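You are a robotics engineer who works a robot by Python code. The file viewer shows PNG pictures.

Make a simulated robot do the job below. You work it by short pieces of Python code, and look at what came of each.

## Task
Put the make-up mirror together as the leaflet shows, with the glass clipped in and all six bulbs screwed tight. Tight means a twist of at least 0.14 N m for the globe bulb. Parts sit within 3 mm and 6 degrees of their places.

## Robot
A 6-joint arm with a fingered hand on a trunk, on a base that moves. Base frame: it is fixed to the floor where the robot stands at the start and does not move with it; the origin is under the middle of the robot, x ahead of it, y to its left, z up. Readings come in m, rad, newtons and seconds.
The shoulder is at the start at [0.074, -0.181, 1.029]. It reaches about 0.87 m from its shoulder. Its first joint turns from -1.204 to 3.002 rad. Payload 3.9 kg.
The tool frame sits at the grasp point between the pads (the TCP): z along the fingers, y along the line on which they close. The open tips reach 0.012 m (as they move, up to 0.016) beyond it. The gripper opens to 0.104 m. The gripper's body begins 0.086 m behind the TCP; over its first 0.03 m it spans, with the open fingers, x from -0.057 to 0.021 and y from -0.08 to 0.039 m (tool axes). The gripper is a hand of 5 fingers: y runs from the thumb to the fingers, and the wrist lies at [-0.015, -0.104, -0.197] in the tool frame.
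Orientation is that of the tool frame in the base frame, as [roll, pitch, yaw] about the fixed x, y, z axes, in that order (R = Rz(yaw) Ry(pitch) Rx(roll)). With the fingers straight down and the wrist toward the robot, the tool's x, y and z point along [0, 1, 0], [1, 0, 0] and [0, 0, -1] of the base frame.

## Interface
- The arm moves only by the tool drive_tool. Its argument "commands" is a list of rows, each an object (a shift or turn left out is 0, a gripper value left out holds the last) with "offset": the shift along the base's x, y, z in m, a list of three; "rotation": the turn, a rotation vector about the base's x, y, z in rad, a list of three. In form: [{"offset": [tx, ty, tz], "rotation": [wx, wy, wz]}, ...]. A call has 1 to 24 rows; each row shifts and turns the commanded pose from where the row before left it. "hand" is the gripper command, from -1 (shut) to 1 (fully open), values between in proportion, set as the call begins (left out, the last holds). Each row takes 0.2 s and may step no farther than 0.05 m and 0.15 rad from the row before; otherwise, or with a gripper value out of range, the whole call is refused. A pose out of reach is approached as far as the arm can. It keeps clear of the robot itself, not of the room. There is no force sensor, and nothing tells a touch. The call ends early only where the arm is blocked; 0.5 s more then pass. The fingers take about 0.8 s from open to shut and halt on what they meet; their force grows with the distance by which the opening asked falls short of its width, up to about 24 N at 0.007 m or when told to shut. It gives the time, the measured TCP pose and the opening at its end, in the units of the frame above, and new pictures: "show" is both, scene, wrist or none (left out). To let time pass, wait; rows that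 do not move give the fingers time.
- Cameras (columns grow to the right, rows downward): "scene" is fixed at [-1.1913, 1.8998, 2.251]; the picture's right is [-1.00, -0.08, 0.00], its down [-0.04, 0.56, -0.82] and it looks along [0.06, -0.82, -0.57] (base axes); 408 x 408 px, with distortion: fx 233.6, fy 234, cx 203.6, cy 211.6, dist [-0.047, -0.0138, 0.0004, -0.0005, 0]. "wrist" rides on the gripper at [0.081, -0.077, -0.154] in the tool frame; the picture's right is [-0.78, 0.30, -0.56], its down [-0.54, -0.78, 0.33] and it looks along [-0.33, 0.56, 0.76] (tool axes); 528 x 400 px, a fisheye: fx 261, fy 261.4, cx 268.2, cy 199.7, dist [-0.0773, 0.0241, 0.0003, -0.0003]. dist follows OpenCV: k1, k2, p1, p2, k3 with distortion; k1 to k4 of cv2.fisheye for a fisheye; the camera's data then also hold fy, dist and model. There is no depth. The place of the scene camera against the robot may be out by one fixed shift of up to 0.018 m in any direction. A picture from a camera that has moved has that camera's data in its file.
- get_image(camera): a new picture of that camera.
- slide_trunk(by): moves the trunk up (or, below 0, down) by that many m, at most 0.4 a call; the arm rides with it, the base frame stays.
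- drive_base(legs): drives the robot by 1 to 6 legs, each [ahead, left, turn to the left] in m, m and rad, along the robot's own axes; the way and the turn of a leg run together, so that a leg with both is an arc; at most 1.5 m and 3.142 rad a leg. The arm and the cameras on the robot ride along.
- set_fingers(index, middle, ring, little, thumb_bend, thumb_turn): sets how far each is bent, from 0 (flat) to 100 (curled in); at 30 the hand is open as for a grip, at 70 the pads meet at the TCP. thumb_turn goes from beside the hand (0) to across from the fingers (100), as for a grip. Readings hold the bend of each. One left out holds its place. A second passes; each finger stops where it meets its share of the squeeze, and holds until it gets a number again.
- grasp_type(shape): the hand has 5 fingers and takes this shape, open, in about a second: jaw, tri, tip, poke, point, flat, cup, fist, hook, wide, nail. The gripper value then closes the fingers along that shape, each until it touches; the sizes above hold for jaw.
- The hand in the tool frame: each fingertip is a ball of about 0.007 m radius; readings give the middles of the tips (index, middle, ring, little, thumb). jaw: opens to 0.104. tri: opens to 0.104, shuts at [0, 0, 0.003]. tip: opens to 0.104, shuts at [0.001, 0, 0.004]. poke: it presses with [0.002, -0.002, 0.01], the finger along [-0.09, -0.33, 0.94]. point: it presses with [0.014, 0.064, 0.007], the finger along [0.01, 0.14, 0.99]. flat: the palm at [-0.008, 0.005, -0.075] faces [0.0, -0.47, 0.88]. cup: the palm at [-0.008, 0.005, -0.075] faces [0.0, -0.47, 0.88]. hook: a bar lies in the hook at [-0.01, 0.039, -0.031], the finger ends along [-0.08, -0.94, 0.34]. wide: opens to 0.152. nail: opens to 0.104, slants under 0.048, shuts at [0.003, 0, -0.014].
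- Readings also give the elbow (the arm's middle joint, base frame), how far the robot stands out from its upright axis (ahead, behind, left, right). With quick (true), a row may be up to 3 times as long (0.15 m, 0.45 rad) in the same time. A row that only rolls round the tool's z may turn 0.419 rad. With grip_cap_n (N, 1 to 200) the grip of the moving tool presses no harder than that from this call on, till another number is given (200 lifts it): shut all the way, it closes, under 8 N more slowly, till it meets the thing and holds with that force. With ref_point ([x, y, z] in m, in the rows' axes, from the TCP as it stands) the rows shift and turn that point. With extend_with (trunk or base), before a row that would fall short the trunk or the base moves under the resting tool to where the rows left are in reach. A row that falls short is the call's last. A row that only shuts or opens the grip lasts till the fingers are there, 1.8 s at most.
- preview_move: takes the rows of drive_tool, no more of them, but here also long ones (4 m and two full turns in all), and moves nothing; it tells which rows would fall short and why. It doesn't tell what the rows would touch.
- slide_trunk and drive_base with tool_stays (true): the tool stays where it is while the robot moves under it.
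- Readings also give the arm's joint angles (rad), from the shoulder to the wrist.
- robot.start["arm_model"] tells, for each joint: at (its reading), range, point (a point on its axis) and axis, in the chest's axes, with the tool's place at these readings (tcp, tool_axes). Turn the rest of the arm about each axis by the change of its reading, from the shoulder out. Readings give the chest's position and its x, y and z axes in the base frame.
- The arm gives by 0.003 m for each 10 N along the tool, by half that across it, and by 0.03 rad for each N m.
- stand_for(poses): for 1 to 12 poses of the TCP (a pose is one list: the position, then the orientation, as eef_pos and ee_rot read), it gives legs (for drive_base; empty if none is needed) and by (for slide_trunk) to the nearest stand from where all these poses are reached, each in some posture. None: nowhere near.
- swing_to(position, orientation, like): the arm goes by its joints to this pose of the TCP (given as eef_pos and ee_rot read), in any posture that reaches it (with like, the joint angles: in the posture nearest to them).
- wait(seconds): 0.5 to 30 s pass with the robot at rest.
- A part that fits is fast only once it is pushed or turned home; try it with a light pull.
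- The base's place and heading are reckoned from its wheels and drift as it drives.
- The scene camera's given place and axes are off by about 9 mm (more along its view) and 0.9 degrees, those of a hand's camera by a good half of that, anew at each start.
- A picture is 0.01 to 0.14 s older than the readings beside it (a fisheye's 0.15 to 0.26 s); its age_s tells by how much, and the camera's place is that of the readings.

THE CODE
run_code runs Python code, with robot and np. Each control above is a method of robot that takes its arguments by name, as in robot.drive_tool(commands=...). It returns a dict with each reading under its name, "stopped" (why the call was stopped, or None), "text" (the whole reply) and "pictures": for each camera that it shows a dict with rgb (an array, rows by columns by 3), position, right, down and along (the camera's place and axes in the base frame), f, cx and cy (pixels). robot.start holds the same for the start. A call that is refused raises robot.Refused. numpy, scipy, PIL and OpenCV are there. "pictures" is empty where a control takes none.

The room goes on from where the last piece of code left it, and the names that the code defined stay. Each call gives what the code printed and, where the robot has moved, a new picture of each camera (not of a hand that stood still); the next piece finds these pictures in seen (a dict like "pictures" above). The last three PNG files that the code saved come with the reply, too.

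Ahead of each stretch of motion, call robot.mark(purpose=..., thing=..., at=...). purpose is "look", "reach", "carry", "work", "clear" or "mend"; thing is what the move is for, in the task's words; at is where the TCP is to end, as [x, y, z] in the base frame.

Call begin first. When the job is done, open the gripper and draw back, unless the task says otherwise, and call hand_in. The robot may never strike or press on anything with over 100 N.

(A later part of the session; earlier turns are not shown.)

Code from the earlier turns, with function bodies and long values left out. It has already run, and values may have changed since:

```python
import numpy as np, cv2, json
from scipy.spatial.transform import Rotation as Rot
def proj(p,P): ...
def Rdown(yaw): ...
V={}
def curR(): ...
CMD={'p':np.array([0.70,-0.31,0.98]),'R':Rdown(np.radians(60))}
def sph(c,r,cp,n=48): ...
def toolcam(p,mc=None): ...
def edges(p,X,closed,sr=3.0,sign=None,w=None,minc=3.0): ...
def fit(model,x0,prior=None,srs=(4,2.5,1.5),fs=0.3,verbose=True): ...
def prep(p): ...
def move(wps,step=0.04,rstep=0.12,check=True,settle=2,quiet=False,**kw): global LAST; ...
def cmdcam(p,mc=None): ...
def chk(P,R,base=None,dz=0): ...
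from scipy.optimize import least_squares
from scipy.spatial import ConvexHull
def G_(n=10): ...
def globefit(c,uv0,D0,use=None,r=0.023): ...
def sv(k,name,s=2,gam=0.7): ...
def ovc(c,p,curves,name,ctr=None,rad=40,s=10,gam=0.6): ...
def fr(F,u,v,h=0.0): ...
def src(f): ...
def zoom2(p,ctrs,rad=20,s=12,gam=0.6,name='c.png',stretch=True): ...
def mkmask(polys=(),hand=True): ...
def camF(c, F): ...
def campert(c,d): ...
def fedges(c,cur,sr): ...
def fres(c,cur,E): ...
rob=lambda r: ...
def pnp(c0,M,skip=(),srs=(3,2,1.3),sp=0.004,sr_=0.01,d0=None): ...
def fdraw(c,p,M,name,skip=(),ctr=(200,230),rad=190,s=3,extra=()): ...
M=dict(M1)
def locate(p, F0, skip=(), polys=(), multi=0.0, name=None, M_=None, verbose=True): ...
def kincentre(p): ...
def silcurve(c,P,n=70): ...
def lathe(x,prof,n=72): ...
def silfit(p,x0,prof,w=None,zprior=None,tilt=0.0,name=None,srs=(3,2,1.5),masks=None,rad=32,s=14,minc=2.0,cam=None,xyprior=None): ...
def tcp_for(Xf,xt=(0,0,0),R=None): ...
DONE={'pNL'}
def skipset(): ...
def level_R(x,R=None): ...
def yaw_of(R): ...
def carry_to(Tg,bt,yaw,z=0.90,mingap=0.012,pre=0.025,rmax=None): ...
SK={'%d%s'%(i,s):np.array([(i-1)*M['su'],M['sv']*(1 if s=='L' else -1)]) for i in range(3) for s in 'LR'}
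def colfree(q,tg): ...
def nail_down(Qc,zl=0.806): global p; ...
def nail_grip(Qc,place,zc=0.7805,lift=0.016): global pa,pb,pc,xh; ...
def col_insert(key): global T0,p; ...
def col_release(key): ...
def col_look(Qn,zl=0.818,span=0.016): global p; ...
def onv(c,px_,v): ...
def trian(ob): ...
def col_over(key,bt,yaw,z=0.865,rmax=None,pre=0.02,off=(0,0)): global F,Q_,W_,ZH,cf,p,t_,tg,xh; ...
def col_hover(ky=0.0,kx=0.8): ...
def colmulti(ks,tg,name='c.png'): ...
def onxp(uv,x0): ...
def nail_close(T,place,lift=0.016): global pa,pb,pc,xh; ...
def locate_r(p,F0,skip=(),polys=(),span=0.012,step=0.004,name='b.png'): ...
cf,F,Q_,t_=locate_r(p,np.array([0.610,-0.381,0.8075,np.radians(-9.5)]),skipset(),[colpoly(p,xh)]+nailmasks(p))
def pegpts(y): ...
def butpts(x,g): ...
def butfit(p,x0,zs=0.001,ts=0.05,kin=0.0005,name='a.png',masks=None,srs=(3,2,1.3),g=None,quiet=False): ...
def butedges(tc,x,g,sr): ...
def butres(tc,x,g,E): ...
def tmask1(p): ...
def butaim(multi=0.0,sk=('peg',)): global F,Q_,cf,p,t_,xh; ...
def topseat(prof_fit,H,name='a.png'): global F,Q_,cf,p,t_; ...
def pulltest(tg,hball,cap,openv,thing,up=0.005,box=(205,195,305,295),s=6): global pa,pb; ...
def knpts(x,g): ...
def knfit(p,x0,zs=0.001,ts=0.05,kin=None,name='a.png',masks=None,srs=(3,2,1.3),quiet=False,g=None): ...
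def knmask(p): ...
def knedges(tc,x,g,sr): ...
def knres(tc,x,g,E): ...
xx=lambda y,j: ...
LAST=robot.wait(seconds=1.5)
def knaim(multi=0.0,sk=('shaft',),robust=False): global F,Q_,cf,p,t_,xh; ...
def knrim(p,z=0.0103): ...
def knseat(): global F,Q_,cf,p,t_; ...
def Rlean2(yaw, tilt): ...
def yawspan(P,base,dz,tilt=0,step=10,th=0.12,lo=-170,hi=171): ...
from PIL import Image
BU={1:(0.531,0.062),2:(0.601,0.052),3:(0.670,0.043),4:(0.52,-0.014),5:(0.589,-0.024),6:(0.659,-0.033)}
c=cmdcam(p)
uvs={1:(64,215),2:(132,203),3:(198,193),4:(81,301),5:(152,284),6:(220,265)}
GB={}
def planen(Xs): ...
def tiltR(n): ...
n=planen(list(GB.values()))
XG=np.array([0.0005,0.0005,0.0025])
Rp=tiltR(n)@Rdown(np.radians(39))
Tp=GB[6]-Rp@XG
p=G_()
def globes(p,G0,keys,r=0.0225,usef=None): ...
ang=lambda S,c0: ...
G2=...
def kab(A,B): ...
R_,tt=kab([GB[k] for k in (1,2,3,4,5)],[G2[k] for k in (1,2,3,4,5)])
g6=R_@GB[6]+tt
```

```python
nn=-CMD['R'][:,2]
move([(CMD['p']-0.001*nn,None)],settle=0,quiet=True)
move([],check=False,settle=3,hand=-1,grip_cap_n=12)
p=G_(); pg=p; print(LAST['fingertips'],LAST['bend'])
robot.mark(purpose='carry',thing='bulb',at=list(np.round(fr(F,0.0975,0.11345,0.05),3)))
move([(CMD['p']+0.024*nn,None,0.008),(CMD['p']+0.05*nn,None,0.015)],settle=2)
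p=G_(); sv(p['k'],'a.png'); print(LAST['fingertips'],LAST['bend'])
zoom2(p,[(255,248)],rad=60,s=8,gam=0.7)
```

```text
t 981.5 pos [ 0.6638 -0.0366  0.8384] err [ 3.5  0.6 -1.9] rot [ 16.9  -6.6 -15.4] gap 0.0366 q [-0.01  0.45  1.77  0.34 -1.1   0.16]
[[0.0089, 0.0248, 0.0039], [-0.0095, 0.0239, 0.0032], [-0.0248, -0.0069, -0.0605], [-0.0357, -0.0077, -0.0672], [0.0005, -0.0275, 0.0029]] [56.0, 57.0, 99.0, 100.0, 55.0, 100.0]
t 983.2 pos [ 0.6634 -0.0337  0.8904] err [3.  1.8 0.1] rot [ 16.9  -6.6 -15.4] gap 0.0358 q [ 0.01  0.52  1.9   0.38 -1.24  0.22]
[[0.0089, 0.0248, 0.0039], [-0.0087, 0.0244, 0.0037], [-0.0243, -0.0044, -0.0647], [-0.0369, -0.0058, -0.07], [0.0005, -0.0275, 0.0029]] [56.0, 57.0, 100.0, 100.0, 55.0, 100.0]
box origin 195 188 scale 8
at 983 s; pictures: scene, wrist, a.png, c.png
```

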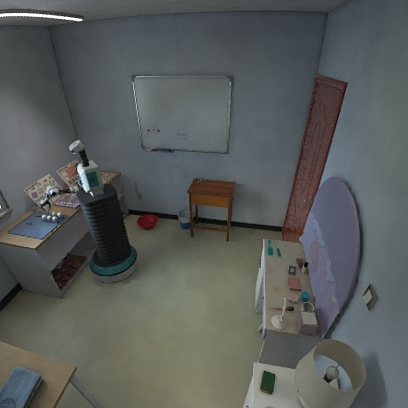

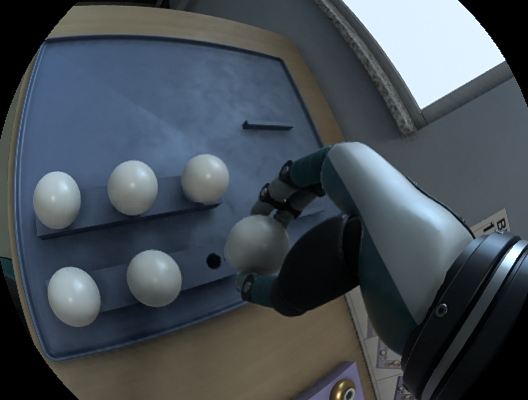

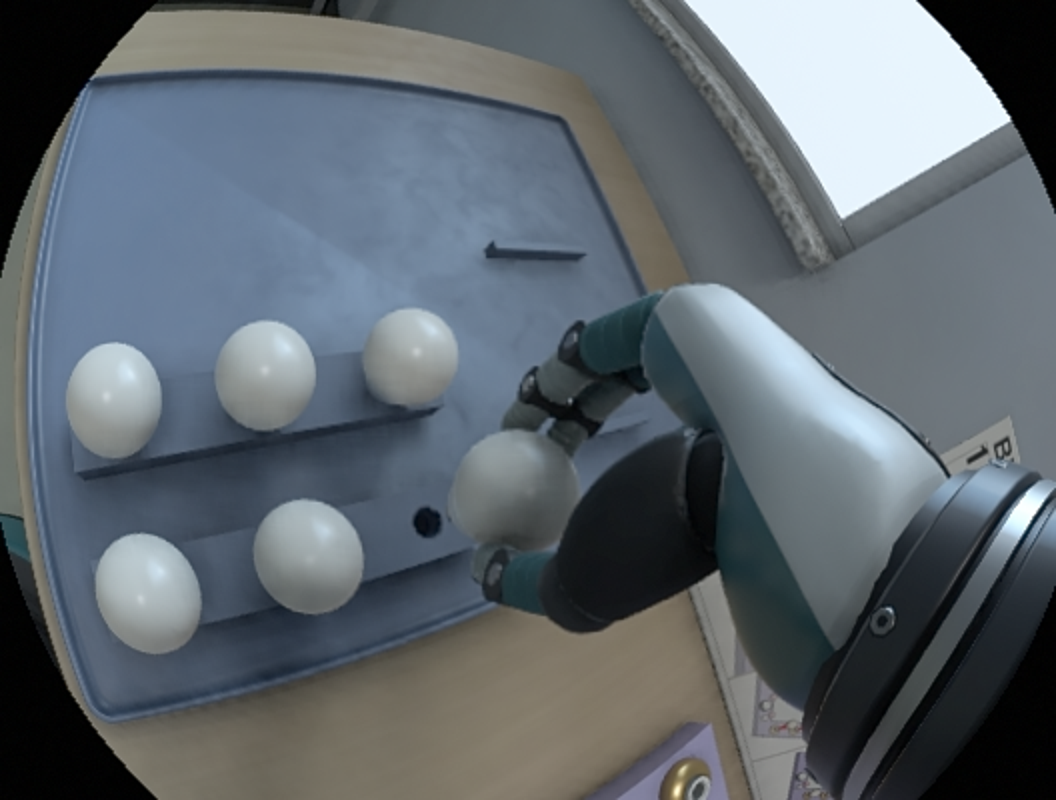

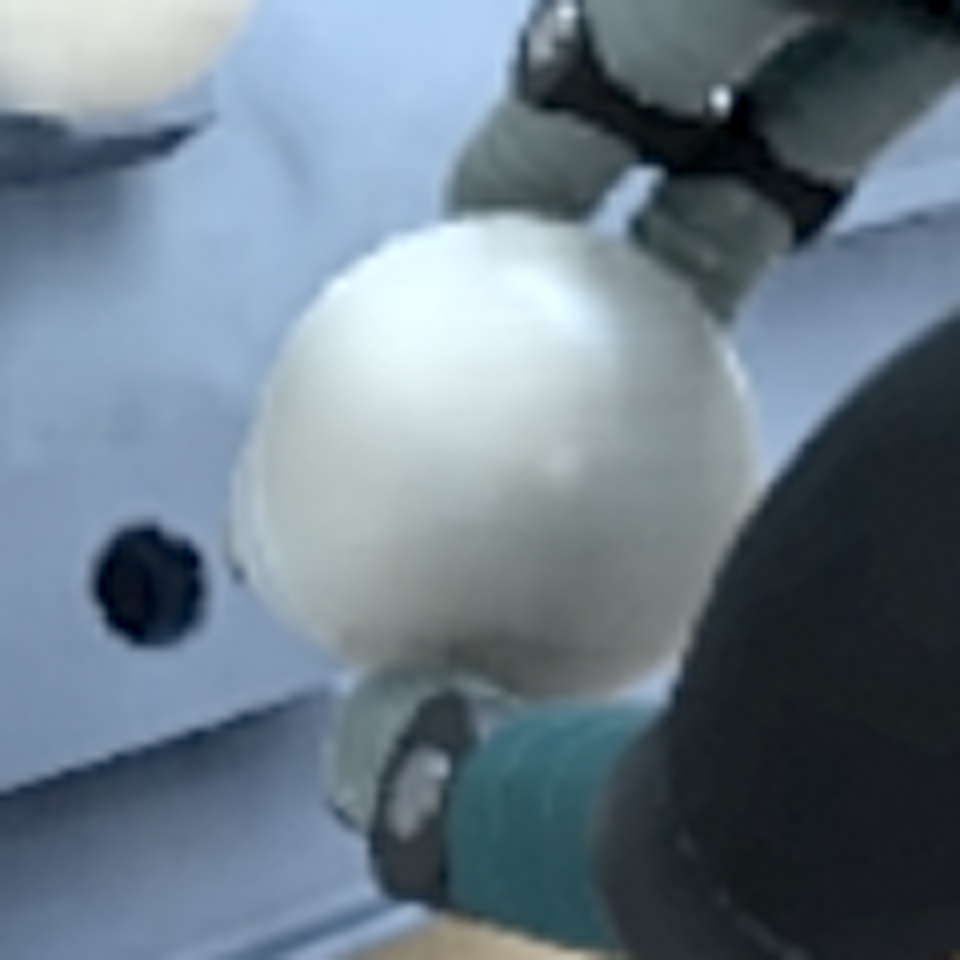

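```python
p=G_(30); ph=p
zoom2(p,[(232,255)],rad=22,s=22,gam=0.8)
ct=prep(toolcam(p))
def inhand(p,r=0.0225,x0=(0.0005,0.0005,0.0025)):
    ct=prep(toolcam(p)); X0=np.array(x0)
    def use(S,c0):
        a=ang(S,c0); return ((a>-165)&(a<-8))|((a>58)&(a<85))|((a>120)&(a<132))
    x=globefit(ct,proj(ct,X0[None])[0],np.linalg.norm(X0-ct['position']),use=use,r=r)
    print('globe in tool',np.round(x*1000,2),'med',round(float(np.median(np.abs(fit.s.fun)))*0.3,3),len(fit.s.fun)); return x
xg=inhand(p); inhand(pg)
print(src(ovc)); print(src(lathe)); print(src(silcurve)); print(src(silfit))
for L in (0.03,0.035,0.04,0.045,0.05): print(L,proj(ct,(xg+[0,0,L])[None]))
```

```text
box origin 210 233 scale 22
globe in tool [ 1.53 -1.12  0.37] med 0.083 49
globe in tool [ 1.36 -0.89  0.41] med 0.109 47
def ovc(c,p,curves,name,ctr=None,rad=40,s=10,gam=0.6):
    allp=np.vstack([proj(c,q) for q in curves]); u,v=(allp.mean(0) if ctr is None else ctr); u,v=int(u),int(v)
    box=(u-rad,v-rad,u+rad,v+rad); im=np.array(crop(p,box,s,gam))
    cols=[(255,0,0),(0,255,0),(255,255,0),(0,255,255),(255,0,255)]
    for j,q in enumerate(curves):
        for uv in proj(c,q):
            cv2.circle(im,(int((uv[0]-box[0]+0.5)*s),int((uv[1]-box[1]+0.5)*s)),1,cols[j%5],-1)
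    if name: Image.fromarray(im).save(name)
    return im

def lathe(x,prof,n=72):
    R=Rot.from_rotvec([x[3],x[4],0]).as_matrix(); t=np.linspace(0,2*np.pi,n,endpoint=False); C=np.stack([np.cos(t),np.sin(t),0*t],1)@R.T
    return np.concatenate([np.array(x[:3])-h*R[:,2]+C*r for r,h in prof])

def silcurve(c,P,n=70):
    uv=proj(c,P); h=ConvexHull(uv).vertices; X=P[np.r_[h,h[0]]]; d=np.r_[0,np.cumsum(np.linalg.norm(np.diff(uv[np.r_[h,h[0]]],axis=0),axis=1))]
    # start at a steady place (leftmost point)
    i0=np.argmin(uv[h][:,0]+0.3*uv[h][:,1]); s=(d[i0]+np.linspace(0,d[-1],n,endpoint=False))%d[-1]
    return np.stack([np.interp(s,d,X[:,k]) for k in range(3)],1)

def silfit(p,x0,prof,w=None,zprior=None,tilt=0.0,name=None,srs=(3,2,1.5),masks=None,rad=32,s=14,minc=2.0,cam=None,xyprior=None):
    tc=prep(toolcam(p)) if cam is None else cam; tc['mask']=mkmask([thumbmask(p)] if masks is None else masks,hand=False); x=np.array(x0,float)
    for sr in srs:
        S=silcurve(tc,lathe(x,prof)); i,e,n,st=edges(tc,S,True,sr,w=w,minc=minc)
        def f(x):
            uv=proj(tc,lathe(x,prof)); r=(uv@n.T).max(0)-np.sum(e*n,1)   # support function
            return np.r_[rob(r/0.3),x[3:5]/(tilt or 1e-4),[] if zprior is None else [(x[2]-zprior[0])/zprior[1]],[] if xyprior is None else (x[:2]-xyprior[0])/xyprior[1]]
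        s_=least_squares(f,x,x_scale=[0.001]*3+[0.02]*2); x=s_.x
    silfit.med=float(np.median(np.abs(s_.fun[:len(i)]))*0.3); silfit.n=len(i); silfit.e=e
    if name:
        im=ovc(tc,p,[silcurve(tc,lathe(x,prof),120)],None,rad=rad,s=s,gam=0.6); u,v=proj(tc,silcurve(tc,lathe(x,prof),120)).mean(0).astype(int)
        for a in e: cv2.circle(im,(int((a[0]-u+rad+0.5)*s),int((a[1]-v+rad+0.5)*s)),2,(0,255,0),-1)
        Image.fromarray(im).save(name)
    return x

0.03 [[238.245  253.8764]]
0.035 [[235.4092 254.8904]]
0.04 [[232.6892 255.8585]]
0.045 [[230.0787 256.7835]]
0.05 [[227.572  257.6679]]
at 983 s; pictures: c.png
```

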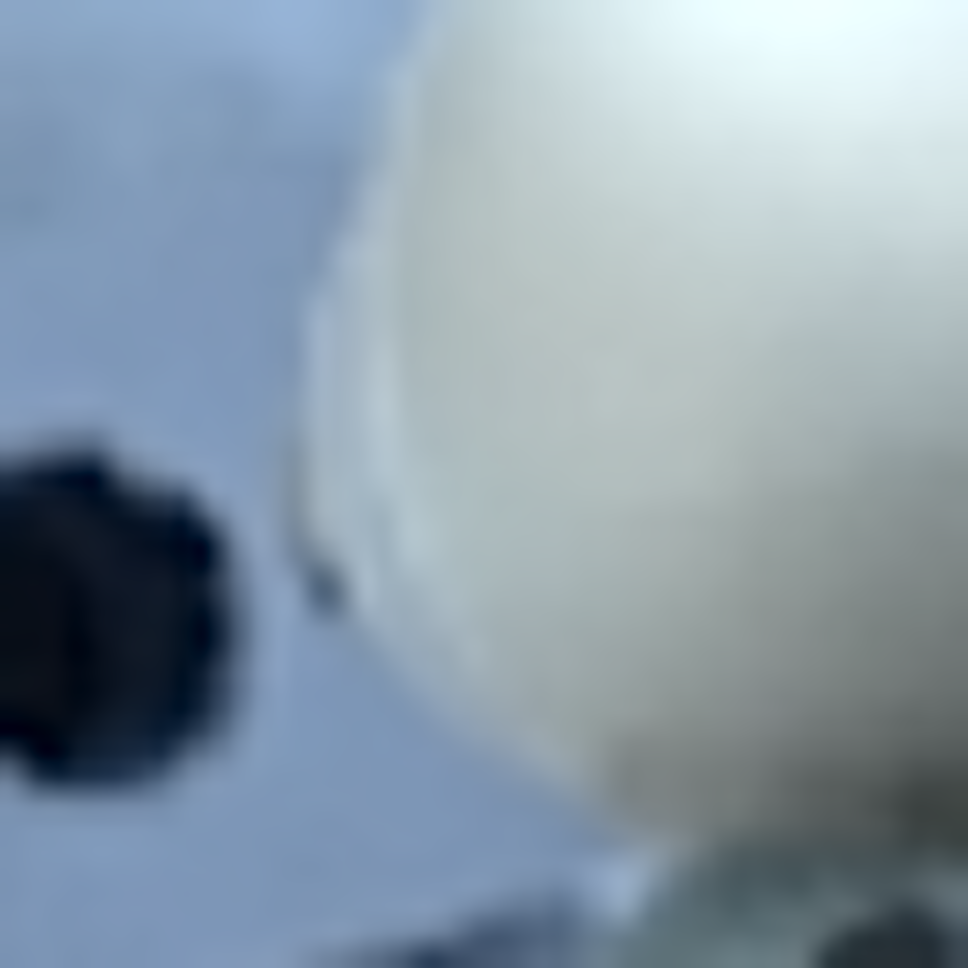

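```python
Tg=fr(F,*SK['2L'],0.05); print(Tg,SK)
for bt in [(0.115,-0.05,0),(0.115,-0.05,0.1),(0.115,-0.05,0.2),(0.115,-0.05,0.3),(0.10,-0.05,0.2),(0.10,-0.05,0.3),(0.10,-0.05,0.4)]:
    d=Tg[:2]-bt[:2]; print(bt,round(np.linalg.norm(d),3),round(np.degrees(np.arctan2(d[1],d[0])-bt[2])),yawspan(Tg,bt,0))
```

```text
[ 0.7259 -0.2703  0.857 ] {'0L': array([-0.0975,  0.1135]), '0R': array([-0.0975, -0.1135]), '1L': array([0.    , 0.1135]), '1R': array([ 0.    , -0.1135]), '2L': array([0.0975, 0.1135]), '2R': array([ 0.0975, -0.1135])}
(0.115, -0.05, 0) 0.649 -20 (80, -20, 60, 1.03)
(0.115, -0.05, 0.1) 0.649 -26 (150, -80, 70, 1.02)
(0.115, -0.05, 0.2) 0.649 -31 (170, -90, 80, 1.01)
(0.115, -0.05, 0.3) 0.649 -37 (190, -100, 90, 1.01)
(0.1, -0.05, 0.2) 0.663 -31 (150, -80, 70, 1.02)
(0.1, -0.05, 0.3) 0.663 -37 (170, -90, 80, 1.01)
(0.1, -0.05, 0.4) 0.663 -42 (190, -100, 90, 1.01)
at 983 s; pictures: none, as the robot has not moved
```

```python
for h in (0.35,0.4,0.45,0.5,0.55): print(h,yawspan(Tg,(0.115,-0.05,h),0,th=0.15,step=5))
def qpath(P,bt,ys):
    return [(a,)+chk(P,Rdown(np.radians(a)),bt) for a in ys]
for r_ in qpath(Tg,(0.115,-0.05,0.42),range(100,-121,-20)): print(r_)
```

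```text
0.35 (205, -110, 95, 1.01)
0.4 (215, -115, 100, 1.01)
0.45 (210, -105, 105, 1.01)
0.5 (205, -95, 110, 1.01)
0.55 (205, -90, 115, 1.02)
(100, np.float64(0.3), array([ 0.68,  0.62,  0.  ,  0.8 ,  1.11, -1.68, -1.7 ]))
(80, np.float64(0.56), array([ 0.43,  0.7 ,  0.  ,  1.13,  1.25, -1.45, -1.27]))
(60, np.float64(0.7), array([ 0.24,  0.75,  0.  ,  1.37,  1.19, -1.2 , -0.83]))
(40, np.float64(0.71), array([ 0.11,  0.74,  0.  ,  1.53,  0.95, -1.03, -0.36]))
(20, np.float64(0.71), array([ 0.06,  0.66,  0.  ,  1.61,  0.6 , -1.01,  0.11]))
(0, np.float64(0.64), array([ 0.07,  0.55,  0.  ,  1.62,  0.26, -1.1 ,  0.5 ]))
(-20, np.float64(0.54), array([ 0.13,  0.43,  0.  ,  1.58, -0.02, -1.24,  0.82]))
(-40, np.float64(0.48), array([ 0.23,  0.34,  0.  ,  1.48, -0.24, -1.4 ,  1.1 ]))
(-60, np.float64(0.45), array([ 0.34,  0.27,  0.  ,  1.33, -0.37, -1.55,  1.38]))
(-80, np.float64(0.31), array([ 0.47,  0.24,  0.  ,  1.15, -0.43, -1.7 ,  1.66]))
(-100, np.float64(0.2), array([ 0.61,  0.23,  0.  ,  0.92, -0.4 , -1.81,  1.96]))
(-120, np.float64(0.12), array([ 0.79,  0.24,  0.  ,  0.62, -0.31, -1.86,  2.28]))
at 983 s; pictures: none, as the robot has not moved
```

```python
robot.mark(purpose='carry',thing='bulb',at=list(np.round(Tg,3)))
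carry_to(Tg,(0.115,-0.05,0.42),88,z=0.935,mingap=0.03,pre=0)
move([(np.r_[Tg[:2],0.905],Rdown(np.radians(88)))],settle=3)
p=G_(); sv(p['k'],'a.png'); xg=inhand(p)
```

```text
margins 0.37 0.45 start [ 0.73  -0.088  0.935] x max by the leaflet 0.735
t 986.3 pos [ 0.7336 -0.0868  0.9327] err [ 4.   0.7 -2.3] rot [ 15.3  18.6 -14.6] gap 0.036 q [ 0.5   0.78  1.24  1.34 -1.64 -1.23]
t 987.8 stopped None pos [ 0.7309 -0.2606  0.9334] rot [ 3.121 -0.013  3.104] gap 0.036 q [ 0.5   0.78  0.    1.24  1.34 -1.63 -1.23] bend [57.0, 58.0, 100.0, 100.0, 55.0, 100.0]
base [0.1155, -0.0459, 0.435] [0.533, 0.303, 0.284, 0.61]
ridden cmd - reading [-1.2  3.6  1.6] [-21.  -12.4  17.8] None
t 989.3 pos [ 0.7282 -0.2761  0.9017] err [ 2.3 -5.8 -3.3] rot [ 21.2  14.1 -14.8] gap 0.0362 q [ 0.47  0.78  1.17  1.34 -1.59 -1.3 ]
globe in tool [-0.57  0.63  3.71] med 0.079 49
at 989 s; pictures: scene, wrist, a.png
```

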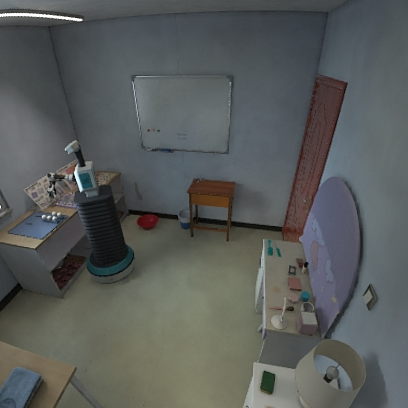

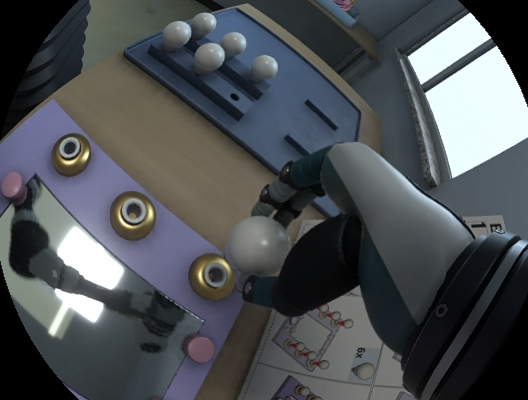

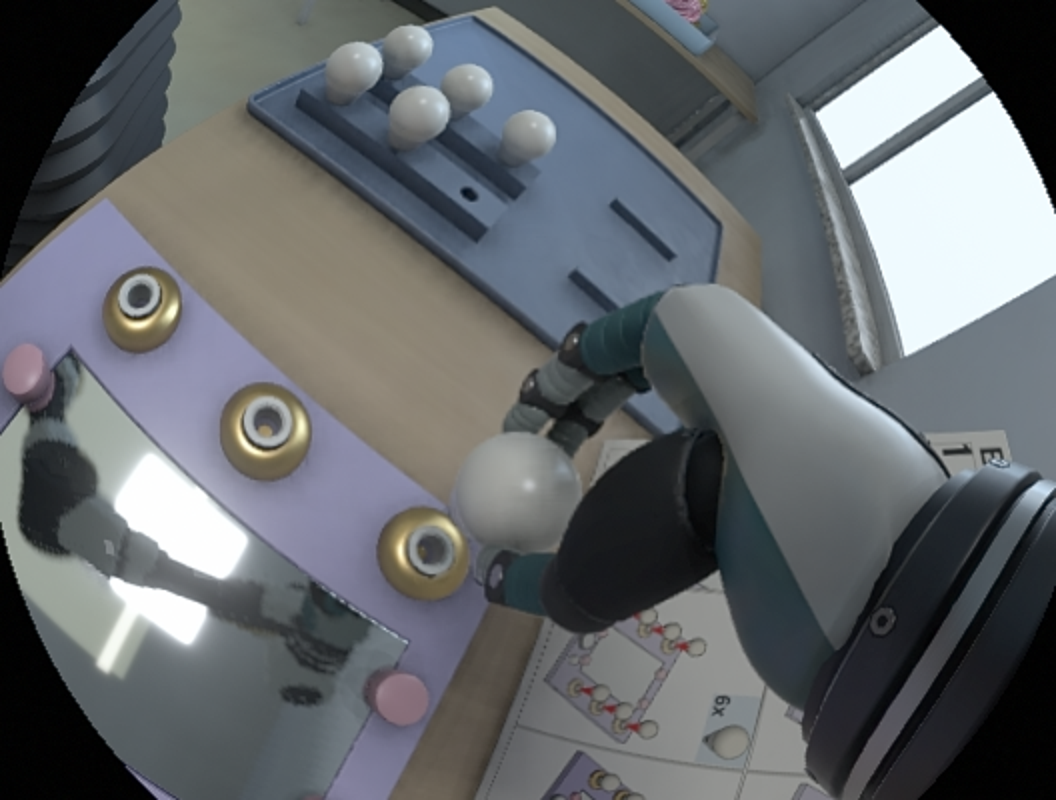

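```python
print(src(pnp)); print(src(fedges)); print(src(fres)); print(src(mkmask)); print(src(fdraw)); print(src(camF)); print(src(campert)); print(M, DONE)
def bulbpoly(p,xg=(0.0005,0.0003,0.0027)):
    ct=prep(toolcam(p)); xg=np.array(xg); P=np.vstack([sph(xg,0.0245,ct['position'],48),lathe(np.r_[xg,0,0],[(0.009,-0.047),(0.014,-0.034)],24)]); uv=proj(ct,P); return uv[ConvexHull(uv).vertices]
cf,F,Q_,t_=locate(p,F,skip=skipset(),multi=0.01,polys=[bulbpoly(p)],name='b.png')
```

```text
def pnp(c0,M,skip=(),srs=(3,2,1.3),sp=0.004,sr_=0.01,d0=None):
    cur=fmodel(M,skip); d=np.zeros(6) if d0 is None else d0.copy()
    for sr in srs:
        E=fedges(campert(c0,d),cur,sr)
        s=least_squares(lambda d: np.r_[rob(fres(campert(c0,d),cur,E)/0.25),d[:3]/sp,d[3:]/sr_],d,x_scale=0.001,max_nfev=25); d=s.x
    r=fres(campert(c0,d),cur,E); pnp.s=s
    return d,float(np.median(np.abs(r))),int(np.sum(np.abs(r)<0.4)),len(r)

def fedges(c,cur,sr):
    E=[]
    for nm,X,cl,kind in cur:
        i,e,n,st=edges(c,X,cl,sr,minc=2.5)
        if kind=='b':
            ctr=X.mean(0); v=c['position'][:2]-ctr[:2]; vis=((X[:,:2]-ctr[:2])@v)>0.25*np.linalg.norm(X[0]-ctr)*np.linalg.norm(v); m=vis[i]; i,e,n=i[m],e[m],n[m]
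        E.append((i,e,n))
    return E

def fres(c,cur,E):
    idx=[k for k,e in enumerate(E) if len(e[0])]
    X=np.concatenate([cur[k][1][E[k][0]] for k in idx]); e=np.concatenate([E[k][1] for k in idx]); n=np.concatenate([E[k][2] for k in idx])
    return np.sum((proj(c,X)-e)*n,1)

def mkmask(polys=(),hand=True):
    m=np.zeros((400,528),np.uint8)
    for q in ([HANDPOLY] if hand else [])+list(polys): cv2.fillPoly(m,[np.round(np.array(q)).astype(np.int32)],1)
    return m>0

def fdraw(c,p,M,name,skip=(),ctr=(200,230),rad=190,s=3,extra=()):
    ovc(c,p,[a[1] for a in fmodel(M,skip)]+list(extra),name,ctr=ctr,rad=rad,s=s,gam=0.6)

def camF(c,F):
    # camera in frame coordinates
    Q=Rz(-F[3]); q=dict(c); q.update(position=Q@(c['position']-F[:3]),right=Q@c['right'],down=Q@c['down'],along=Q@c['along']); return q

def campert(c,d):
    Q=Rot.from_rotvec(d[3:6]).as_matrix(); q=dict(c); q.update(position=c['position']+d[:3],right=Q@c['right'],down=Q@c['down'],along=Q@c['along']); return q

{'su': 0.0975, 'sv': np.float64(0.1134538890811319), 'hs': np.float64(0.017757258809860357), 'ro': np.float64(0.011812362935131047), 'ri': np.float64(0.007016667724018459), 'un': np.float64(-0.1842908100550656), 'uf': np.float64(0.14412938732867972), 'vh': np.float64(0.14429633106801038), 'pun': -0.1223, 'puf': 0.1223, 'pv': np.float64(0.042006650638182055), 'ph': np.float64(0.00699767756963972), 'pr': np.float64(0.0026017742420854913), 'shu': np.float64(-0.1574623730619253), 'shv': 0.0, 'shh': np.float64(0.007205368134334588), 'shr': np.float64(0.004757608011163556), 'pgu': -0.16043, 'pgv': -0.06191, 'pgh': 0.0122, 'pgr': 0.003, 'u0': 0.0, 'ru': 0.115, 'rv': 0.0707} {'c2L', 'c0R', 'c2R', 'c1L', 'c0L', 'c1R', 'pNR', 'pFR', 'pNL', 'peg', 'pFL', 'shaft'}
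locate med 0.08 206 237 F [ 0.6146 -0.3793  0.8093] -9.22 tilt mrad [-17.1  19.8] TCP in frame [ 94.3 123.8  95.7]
at 989 s; pictures: b.png
```

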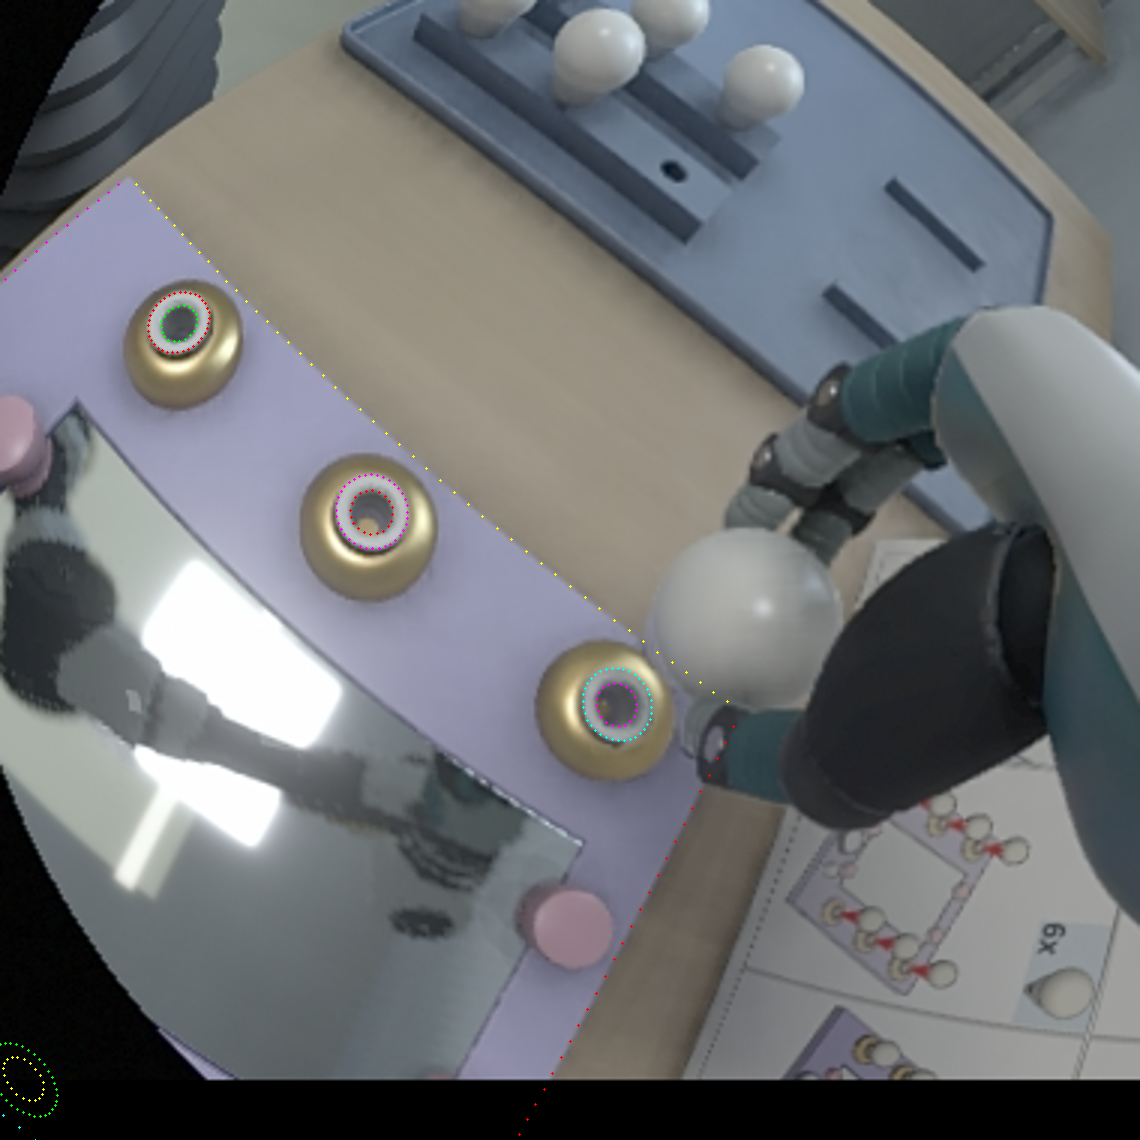

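```python
p=G_(30); pa=p
zoom2(p,[(176,37),(209,59),(264,69)],rad=22,s=11,gam=0.8)
zoom2(p,[(226,262)],rad=30,s=16,gam=0.8,name='a.png')
```

```text
box origin 154 15 scale 11
box origin 187 37 scale 11
box origin 242 47 scale 11
box origin 196 232 scale 16
at 989 s; pictures: c.png, a.png
```

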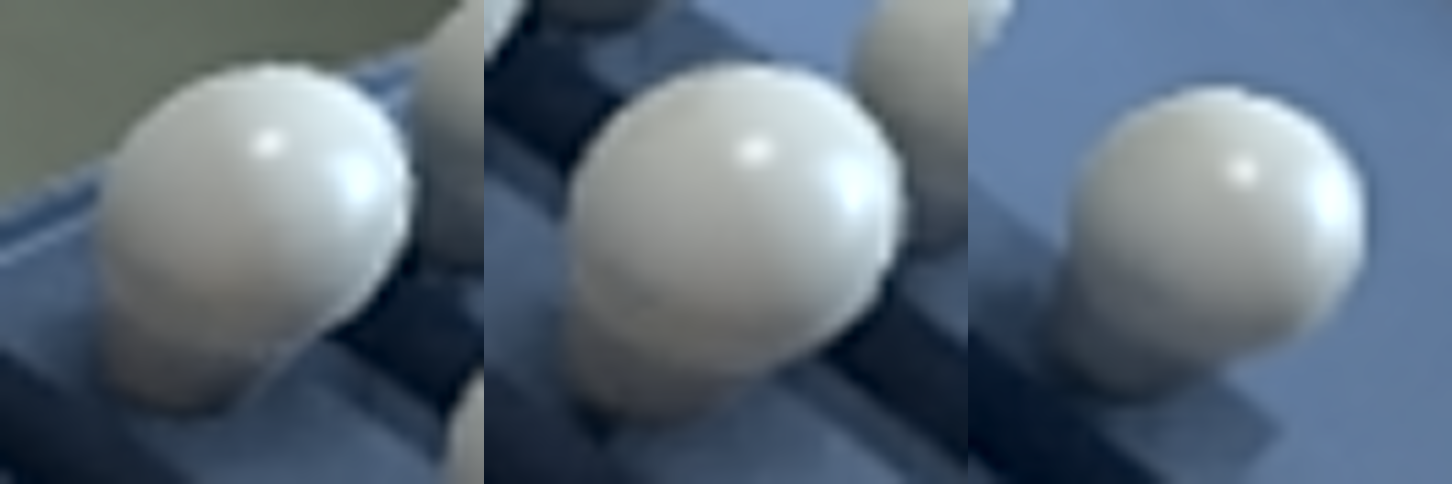

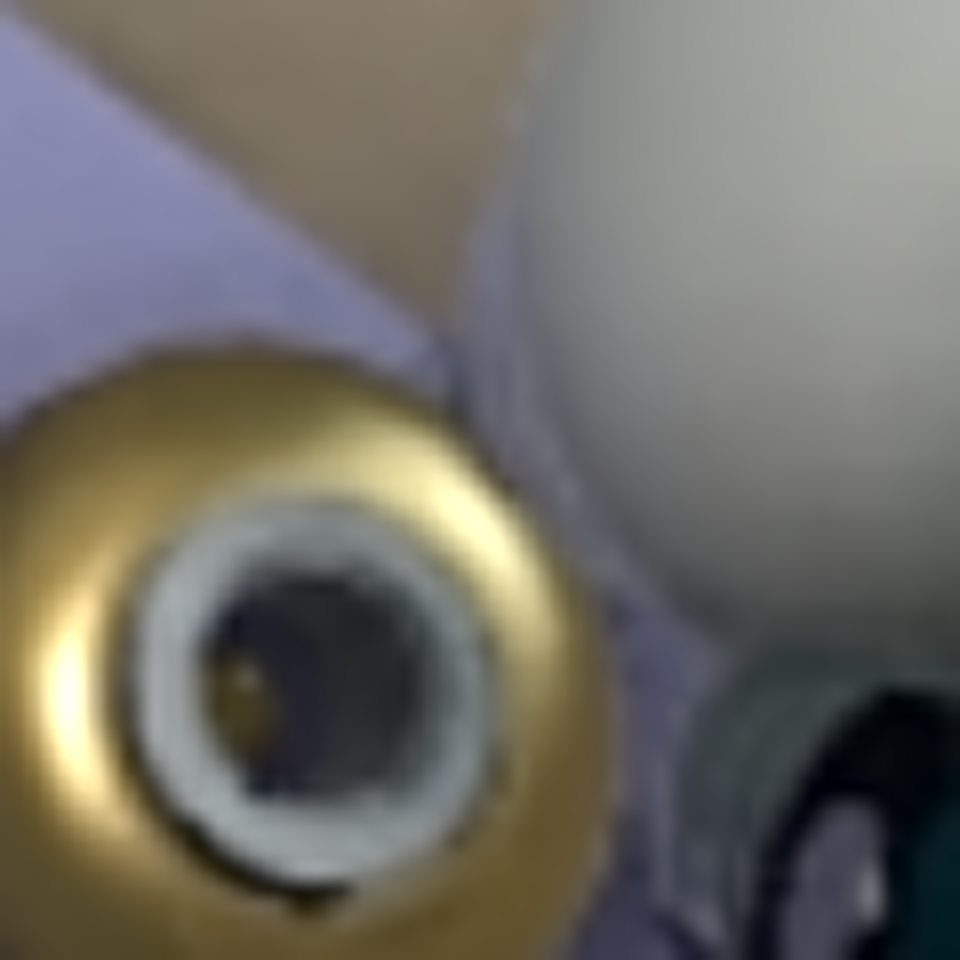

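```python
ks=sorted(V.keys())[-8:]; print([(k,np.round(V[k]['cp'],4)) for k in ks])
pbefore=V[pg['k']-1]
c=cmdcam(pa); up=Q_[:,2]
ims=[]
for uv in [(176,34),(210,56),(265,67)]:
    x=globefit(c,np.array(uv,float),0.40,r=0.0225,use=lambda S,c0:(ang(S,c0)>-170)&(ang(S,c0)<50)); print(np.round(x,4),np.round((Q_.T@(x-t_))*1000,1))
    Rr=tiltR(up); t=np.linspace(0,2*np.pi,24,endpoint=False); C=np.stack([np.cos(t),np.sin(t),0*t],1)@Rr.T
    ims.append(ovc(c,pa,[sph(x,0.0225,c['position']),x-0.035*up+0.011*C,x-0.026*up+0.014*C],None,ctr=(uv[0]-2,uv[1]+4),rad=22,s=11,gam=0.6))
Image.fromarray(np.hstack(ims)).save('c.png')
ct=prep(toolcam(pa)); t=np.linspace(0,2*np.pi,48,endpoint=False); C=np.stack([np.cos(t),np.sin(t),0*t],1)
ims=[]
for q,x in [(pbefore,np.array([0.0007,0.0008,0.0035])),(pg,np.array([0.0005,0.0001,0.0025])),(ph,np.array([0.0006,-0.0001,0.0025])),(pa,np.array([0.0001,0.0,0.0025]))]:
    ims.append(ovc(ct,q,[sph(x,0.0225,ct['position'],96),x+[0,0,0.035]+0.011*C,x+[0,0,0.046]+0.0065*C],None,ctr=(232,255),rad=22,s=12,gam=0.6))
Image.fromarray(np.vstack([np.hstack(ims[:2]),np.hstack(ims[2:])])).save('a.png')
```

```text
[(415, array([ 0.457 , -0.3437,  0.824 ])), (416, array([ 0.659, -0.033,  0.915])), (417, array([ 0.6603, -0.0371,  0.8413])), (418, array([ 0.6603, -0.0372,  0.8403])), (419, array([ 0.6604, -0.0355,  0.8903])), (420, array([ 0.6604, -0.0355,  0.8903])), (421, array([ 0.7259, -0.2703,  0.905 ])), (422, array([ 0.7259, -0.2703,  0.905 ]))]
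[ 0.52   -0.0143  0.8324] [-151.4  344.6   31.7]
[ 0.589  -0.0226  0.8334] [-81.9 347.4  31.4]
[0.6672 0.0441 0.8326] [-15.4 425.8  30.6]
at 989 s; pictures: c.png, a.png
```

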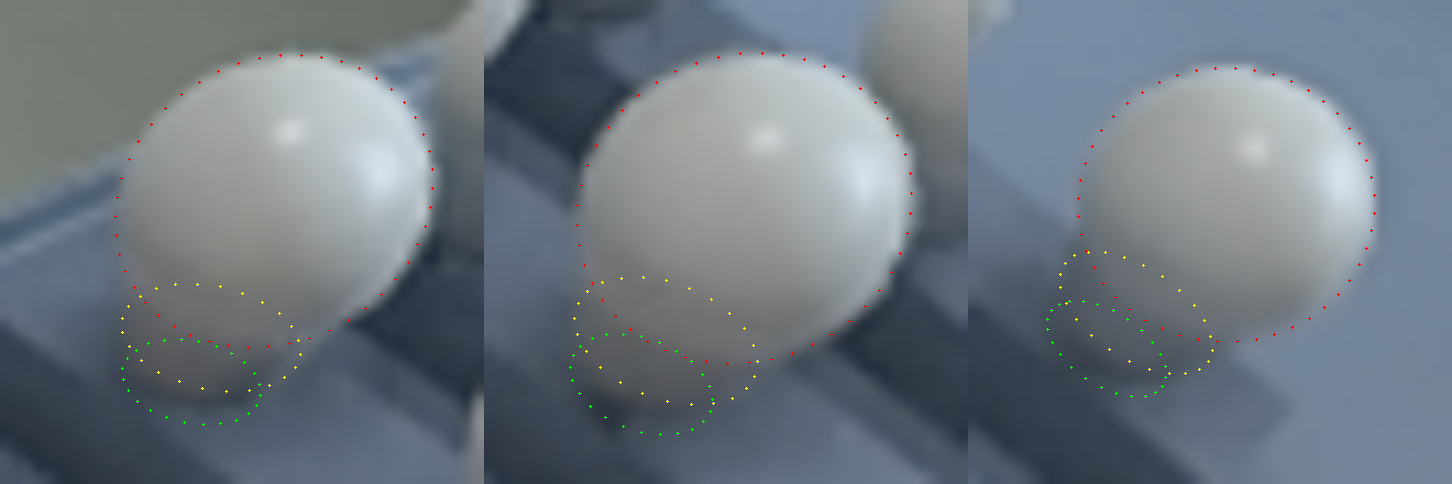

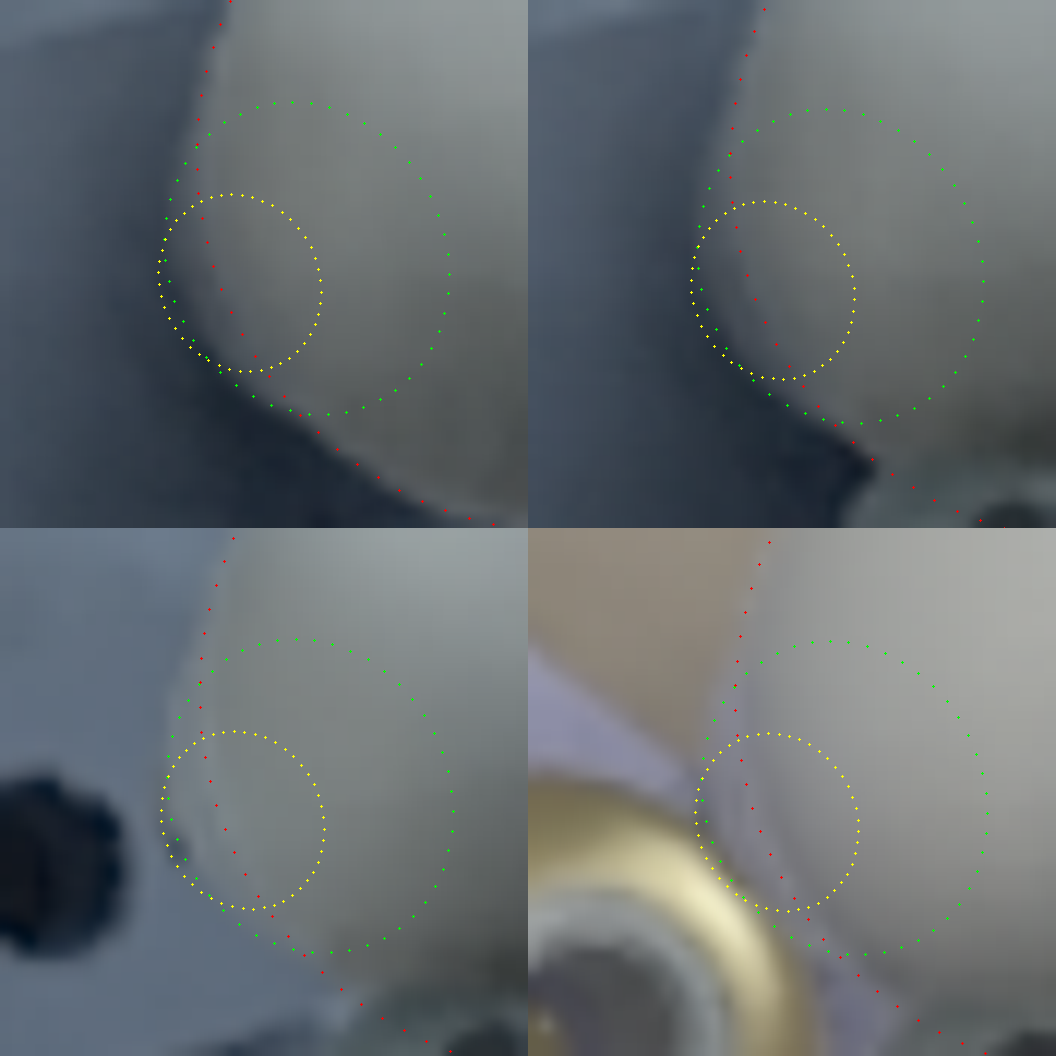

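```python
from scipy.spatial import ConvexHull
def neckpts(xg,ax,prof,n=96):
    Rr=tiltR(ax/np.linalg.norm(ax)) if ax[2]>0 else tiltR(-ax/np.linalg.norm(ax)); t=np.linspace(0,2*np.pi,n,endpoint=False); C=np.stack([np.cos(t),np.sin(t),0*t],1)@Rr.T
    return np.concatenate([xg+h*ax/np.linalg.norm(ax)+r*C for r,h in prof])
def neck_edges(c,xg,ax,prof,sr=2.0,minc=1.5,n=90):
    S=silcurve(c,neckpts(xg,ax,prof),n); uv=proj(c,S); G=proj(c,sph(xg,0.0232,c['position'],96)).astype(np.float32)
    out=np.array([cv2.pointPolygonTest(G,(float(a),float(b)),True)<-0.6 for a,b in uv])
    i,e,nn,st=edges(c,S,True,sr,minc=minc); m=out[i]; return e[m],nn[m],st[m]
def neck_res(c,xg,ax,prof,e,nn):
    uv=proj(c,neckpts(xg,ax,prof)); return (uv@nn.T).max(0)-np.sum(e*nn,1)
obs=[]
c=cmdcam(pa)
for uv in [(176,34),(210,56),(265,67)]:
    obs.append((c,globefit(c,np.array(uv,float),0.40,r=0.0225,use=lambda S,c0:(ang(S,c0)>-170)&(ang(S,c0)<50)),-Q_[:,2]))
c=cmdcam(pbefore); nb=planen([G2[k] for k in G2])
obs+=[(c,G2[3],-nb),(c,g6,-nb)]
z=np.array([0.012,0.032,0.015]); 
mk=lambda z:[(z[0],z[1]),(z[2],0.020)]
for sr in (2.5,1.5):
    EE=[neck_edges(c,x,a,mk(z),sr) for c,x,a in obs]
    s=least_squares(lambda z: np.r_[np.concatenate([rob(neck_res(c,x,a,mk(z),E[0],E[1])/0.3) for (c,x,a),E in zip(obs,EE)])],z,x_scale=0.001); z=s.x
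    print(np.round(z*1000,2),[len(E[0]) for E in EE],[round(float(np.median(neck_res(c,x,a,mk(z),E[0],E[1]))),2) for (c,x,a),E in zip(obs,EE)])
NECK=mk(z); ims=[]
for (c,x,a),E in zip(obs,EE):
    ctr=proj(c,(x+0.028*a)[None])[0].astype(int); im=ovc(c,c,[silcurve(c,neckpts(x,a,NECK),90)],None,ctr=ctr,rad=16,s=10,gam=0.6)
    for q in E[0]: cv2.circle(im,(int((q[0]-ctr[0]+16+0.5)*10),int((q[1]-ctr[1]+16+0.5)*10)),2,(0,255,0),-1)
    ims.append(im)
Image.fromarray(np.hstack(ims)).save('c.png')
```

```text
[13.35 27.92 14.39] [46, 43, 47, 26, 17] [0.04, 0.08, 0.09, 0.01, -0.07]
[13.53 27.57 14.82] [43, 41, 43, 25, 17] [-0.13, 0.13, 0.07, -0.04, 0.01]
at 989 s; pictures: c.png
```

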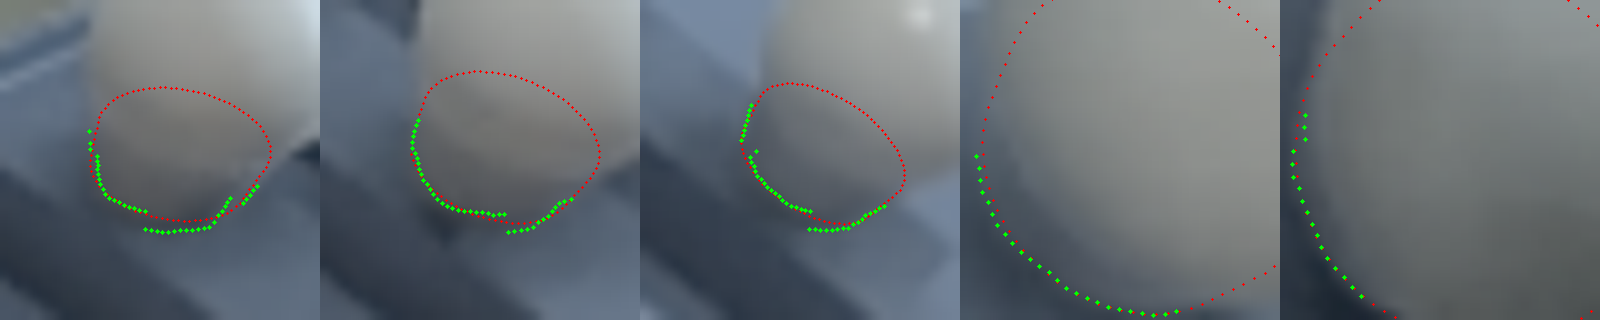

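```python
def held(p,z0=0.0025,name=None,prior=0.04,mask=None):
    ct=prep(toolcam(p)); x=inhand(p); d=x-ct['position']; x=ct['position']+d*(z0-ct['position'][2])/d[2]
    if mask is not None: ct['mask']=mask
    w=np.zeros(2); axf=lambda w: np.r_[w,1.]
    for sr in (2.5,1.5):
        e,nn,st=neck_edges(ct,x,axf(w),NECK,sr,n=140)
        s=least_squares(lambda w: np.r_[rob(neck_res(ct,x,axf(w),NECK,e,nn)/0.3),w/prior],w,x_scale=0.02); w=s.x
    print('globe',np.round(x*1000,2),'axis mrad',np.round(w*1000),len(e),'med',round(float(np.median(np.abs(neck_res(ct,x,axf(w),NECK,e,nn)))),2))
    im=ovc(ct,p,[silcurve(ct,neckpts(x,axf(w),NECK),140),sph(x,0.0225,ct['position'],96)],None,ctr=(232,255),rad=22,s=11,gam=0.6)
    for q in e: cv2.circle(im,(int((q[0]-210+0.5)*11),int((q[1]-233+0.5)*11)),2,(255,255,0),-1)
    held.im=im
    if name: Image.fromarray(im).save(name)
    return x,axf(w)/np.linalg.norm(axf(w))
ims=[]
for q,z0 in [(pbefore,0.0035),(pg,0.0025),(ph,0.0025),(pa,0.0025)]:
    held(q,z0); ims.append(held.im)
Image.fromarray(np.vstack([np.hstack(ims[:2]),np.hstack(ims[2:])])).save('a.png')
```

```text
globe in tool [-0.46  2.78  7.08] med 0.156 51
globe [1.2  1.01 3.5 ] axis mrad [-8. -2.] 23 med 0.12
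globe in tool [ 1.36 -0.89  0.41] med 0.109 47
globe [0.38 0.14 2.5 ] axis mrad [44.  0.] 31 med 0.12
globe in tool [ 1.53 -1.12  0.37] med 0.083 49
globe [ 0.53 -0.07  2.5 ] axis mrad [52.  5.] 31 med 0.07
globe in tool [-0.54  0.59  3.61] med 0.137 49
globe [-0.02  0.05  2.5 ] axis mrad [ 11. -97.] 31 med 0.44
at 989 s; pictures: a.png
```

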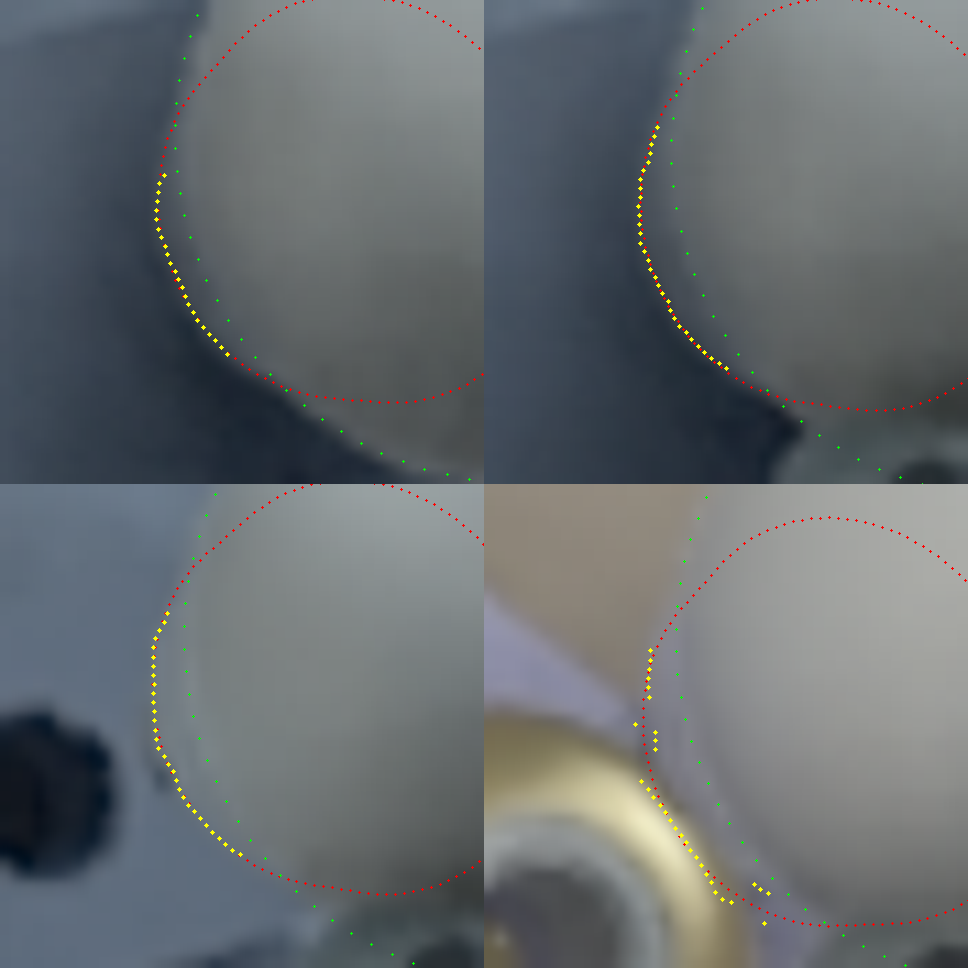

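```python
xg=np.array([0.0003,0.0,0.0025]); ax=np.array([0.042,0.003,1.]); ax/=np.linalg.norm(ax); LB=0.046
def bulb_pose(nm,hg,xg,ax,yaw=None):
    # tool pose that stands the bulb upright over socket nm with the globe's centre at height hg
    R=CMD['R'] if yaw is None else Rot.from_rotvec(Q_[:,2]*np.radians(yaw-yaw_of(CMD['R']))).as_matrix()@CMD['R']
    w=np.cross(R@ax,-Q_[:,2]); R=Rot.from_rotvec(w).as_matrix()@R
    return tcp_for(np.r_[SK[nm],hg],xg,R),R
def report(p,nm,xg,ax):
    g=Q_.T@(p['cp']+p['cR']@xg-t_); a=Q_.T@p['cR']@ax; tip=g+LB*a
    print('globe-socket',np.round((g[:2]-SK[nm])*1000,2),'h',round(g[2]*1000,2),'| tip',np.round((tip[:2]-SK[nm])*1000,2),'h',round(tip[2]*1000,1),'| lean mrad',np.round(a[:2]*1000)); return g,a
report(pa,'2L',xg,ax)
Tp,Rp=bulb_pose('2L',0.0178+0.008+LB,xg,ax)
move([(Tp+[0,0,0.006],Rp,0.012),(Tp,Rp,0.006)],settle=3)
p=G_(20); sv(p['k'],'a.png')
cf,F,Q_,t_=locate(p,F,skip=skipset(),polys=[bulbpoly(p)],name='b.png'); report(p,'2L',xg,ax)
zoom2(p,[(226,258)],rad=30,s=16,gam=0.8)
```

```text
globe-socket [-3.59 10.38] h 93.21 | tip [-6.45 11.04] h 47.3 | lean mrad [-62.  15.]
t 990.6 pos [ 0.7297 -0.2856  0.8819] err [ 1.7 -4.2 -2. ] rot [ 21.4  16.8 -15.1] gap 0.0357 q [ 0.43  0.78  1.17  1.32 -1.51 -1.36]
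locate med 0.09 199 207 F [ 0.6137 -0.379   0.808 ] -9.24 tilt mrad [-21.3  20.3] TCP in frame [ 98.9 113.4  75.9]
globe-socket [ 1.22 -0.13] h 73.4 | tip [ 1.03 -0.14] h 27.4 | lean mrad [-4. -0.]
box origin 196 228 scale 16
at 991 s; pictures: scene, wrist, a.png, b.png, c.png
```

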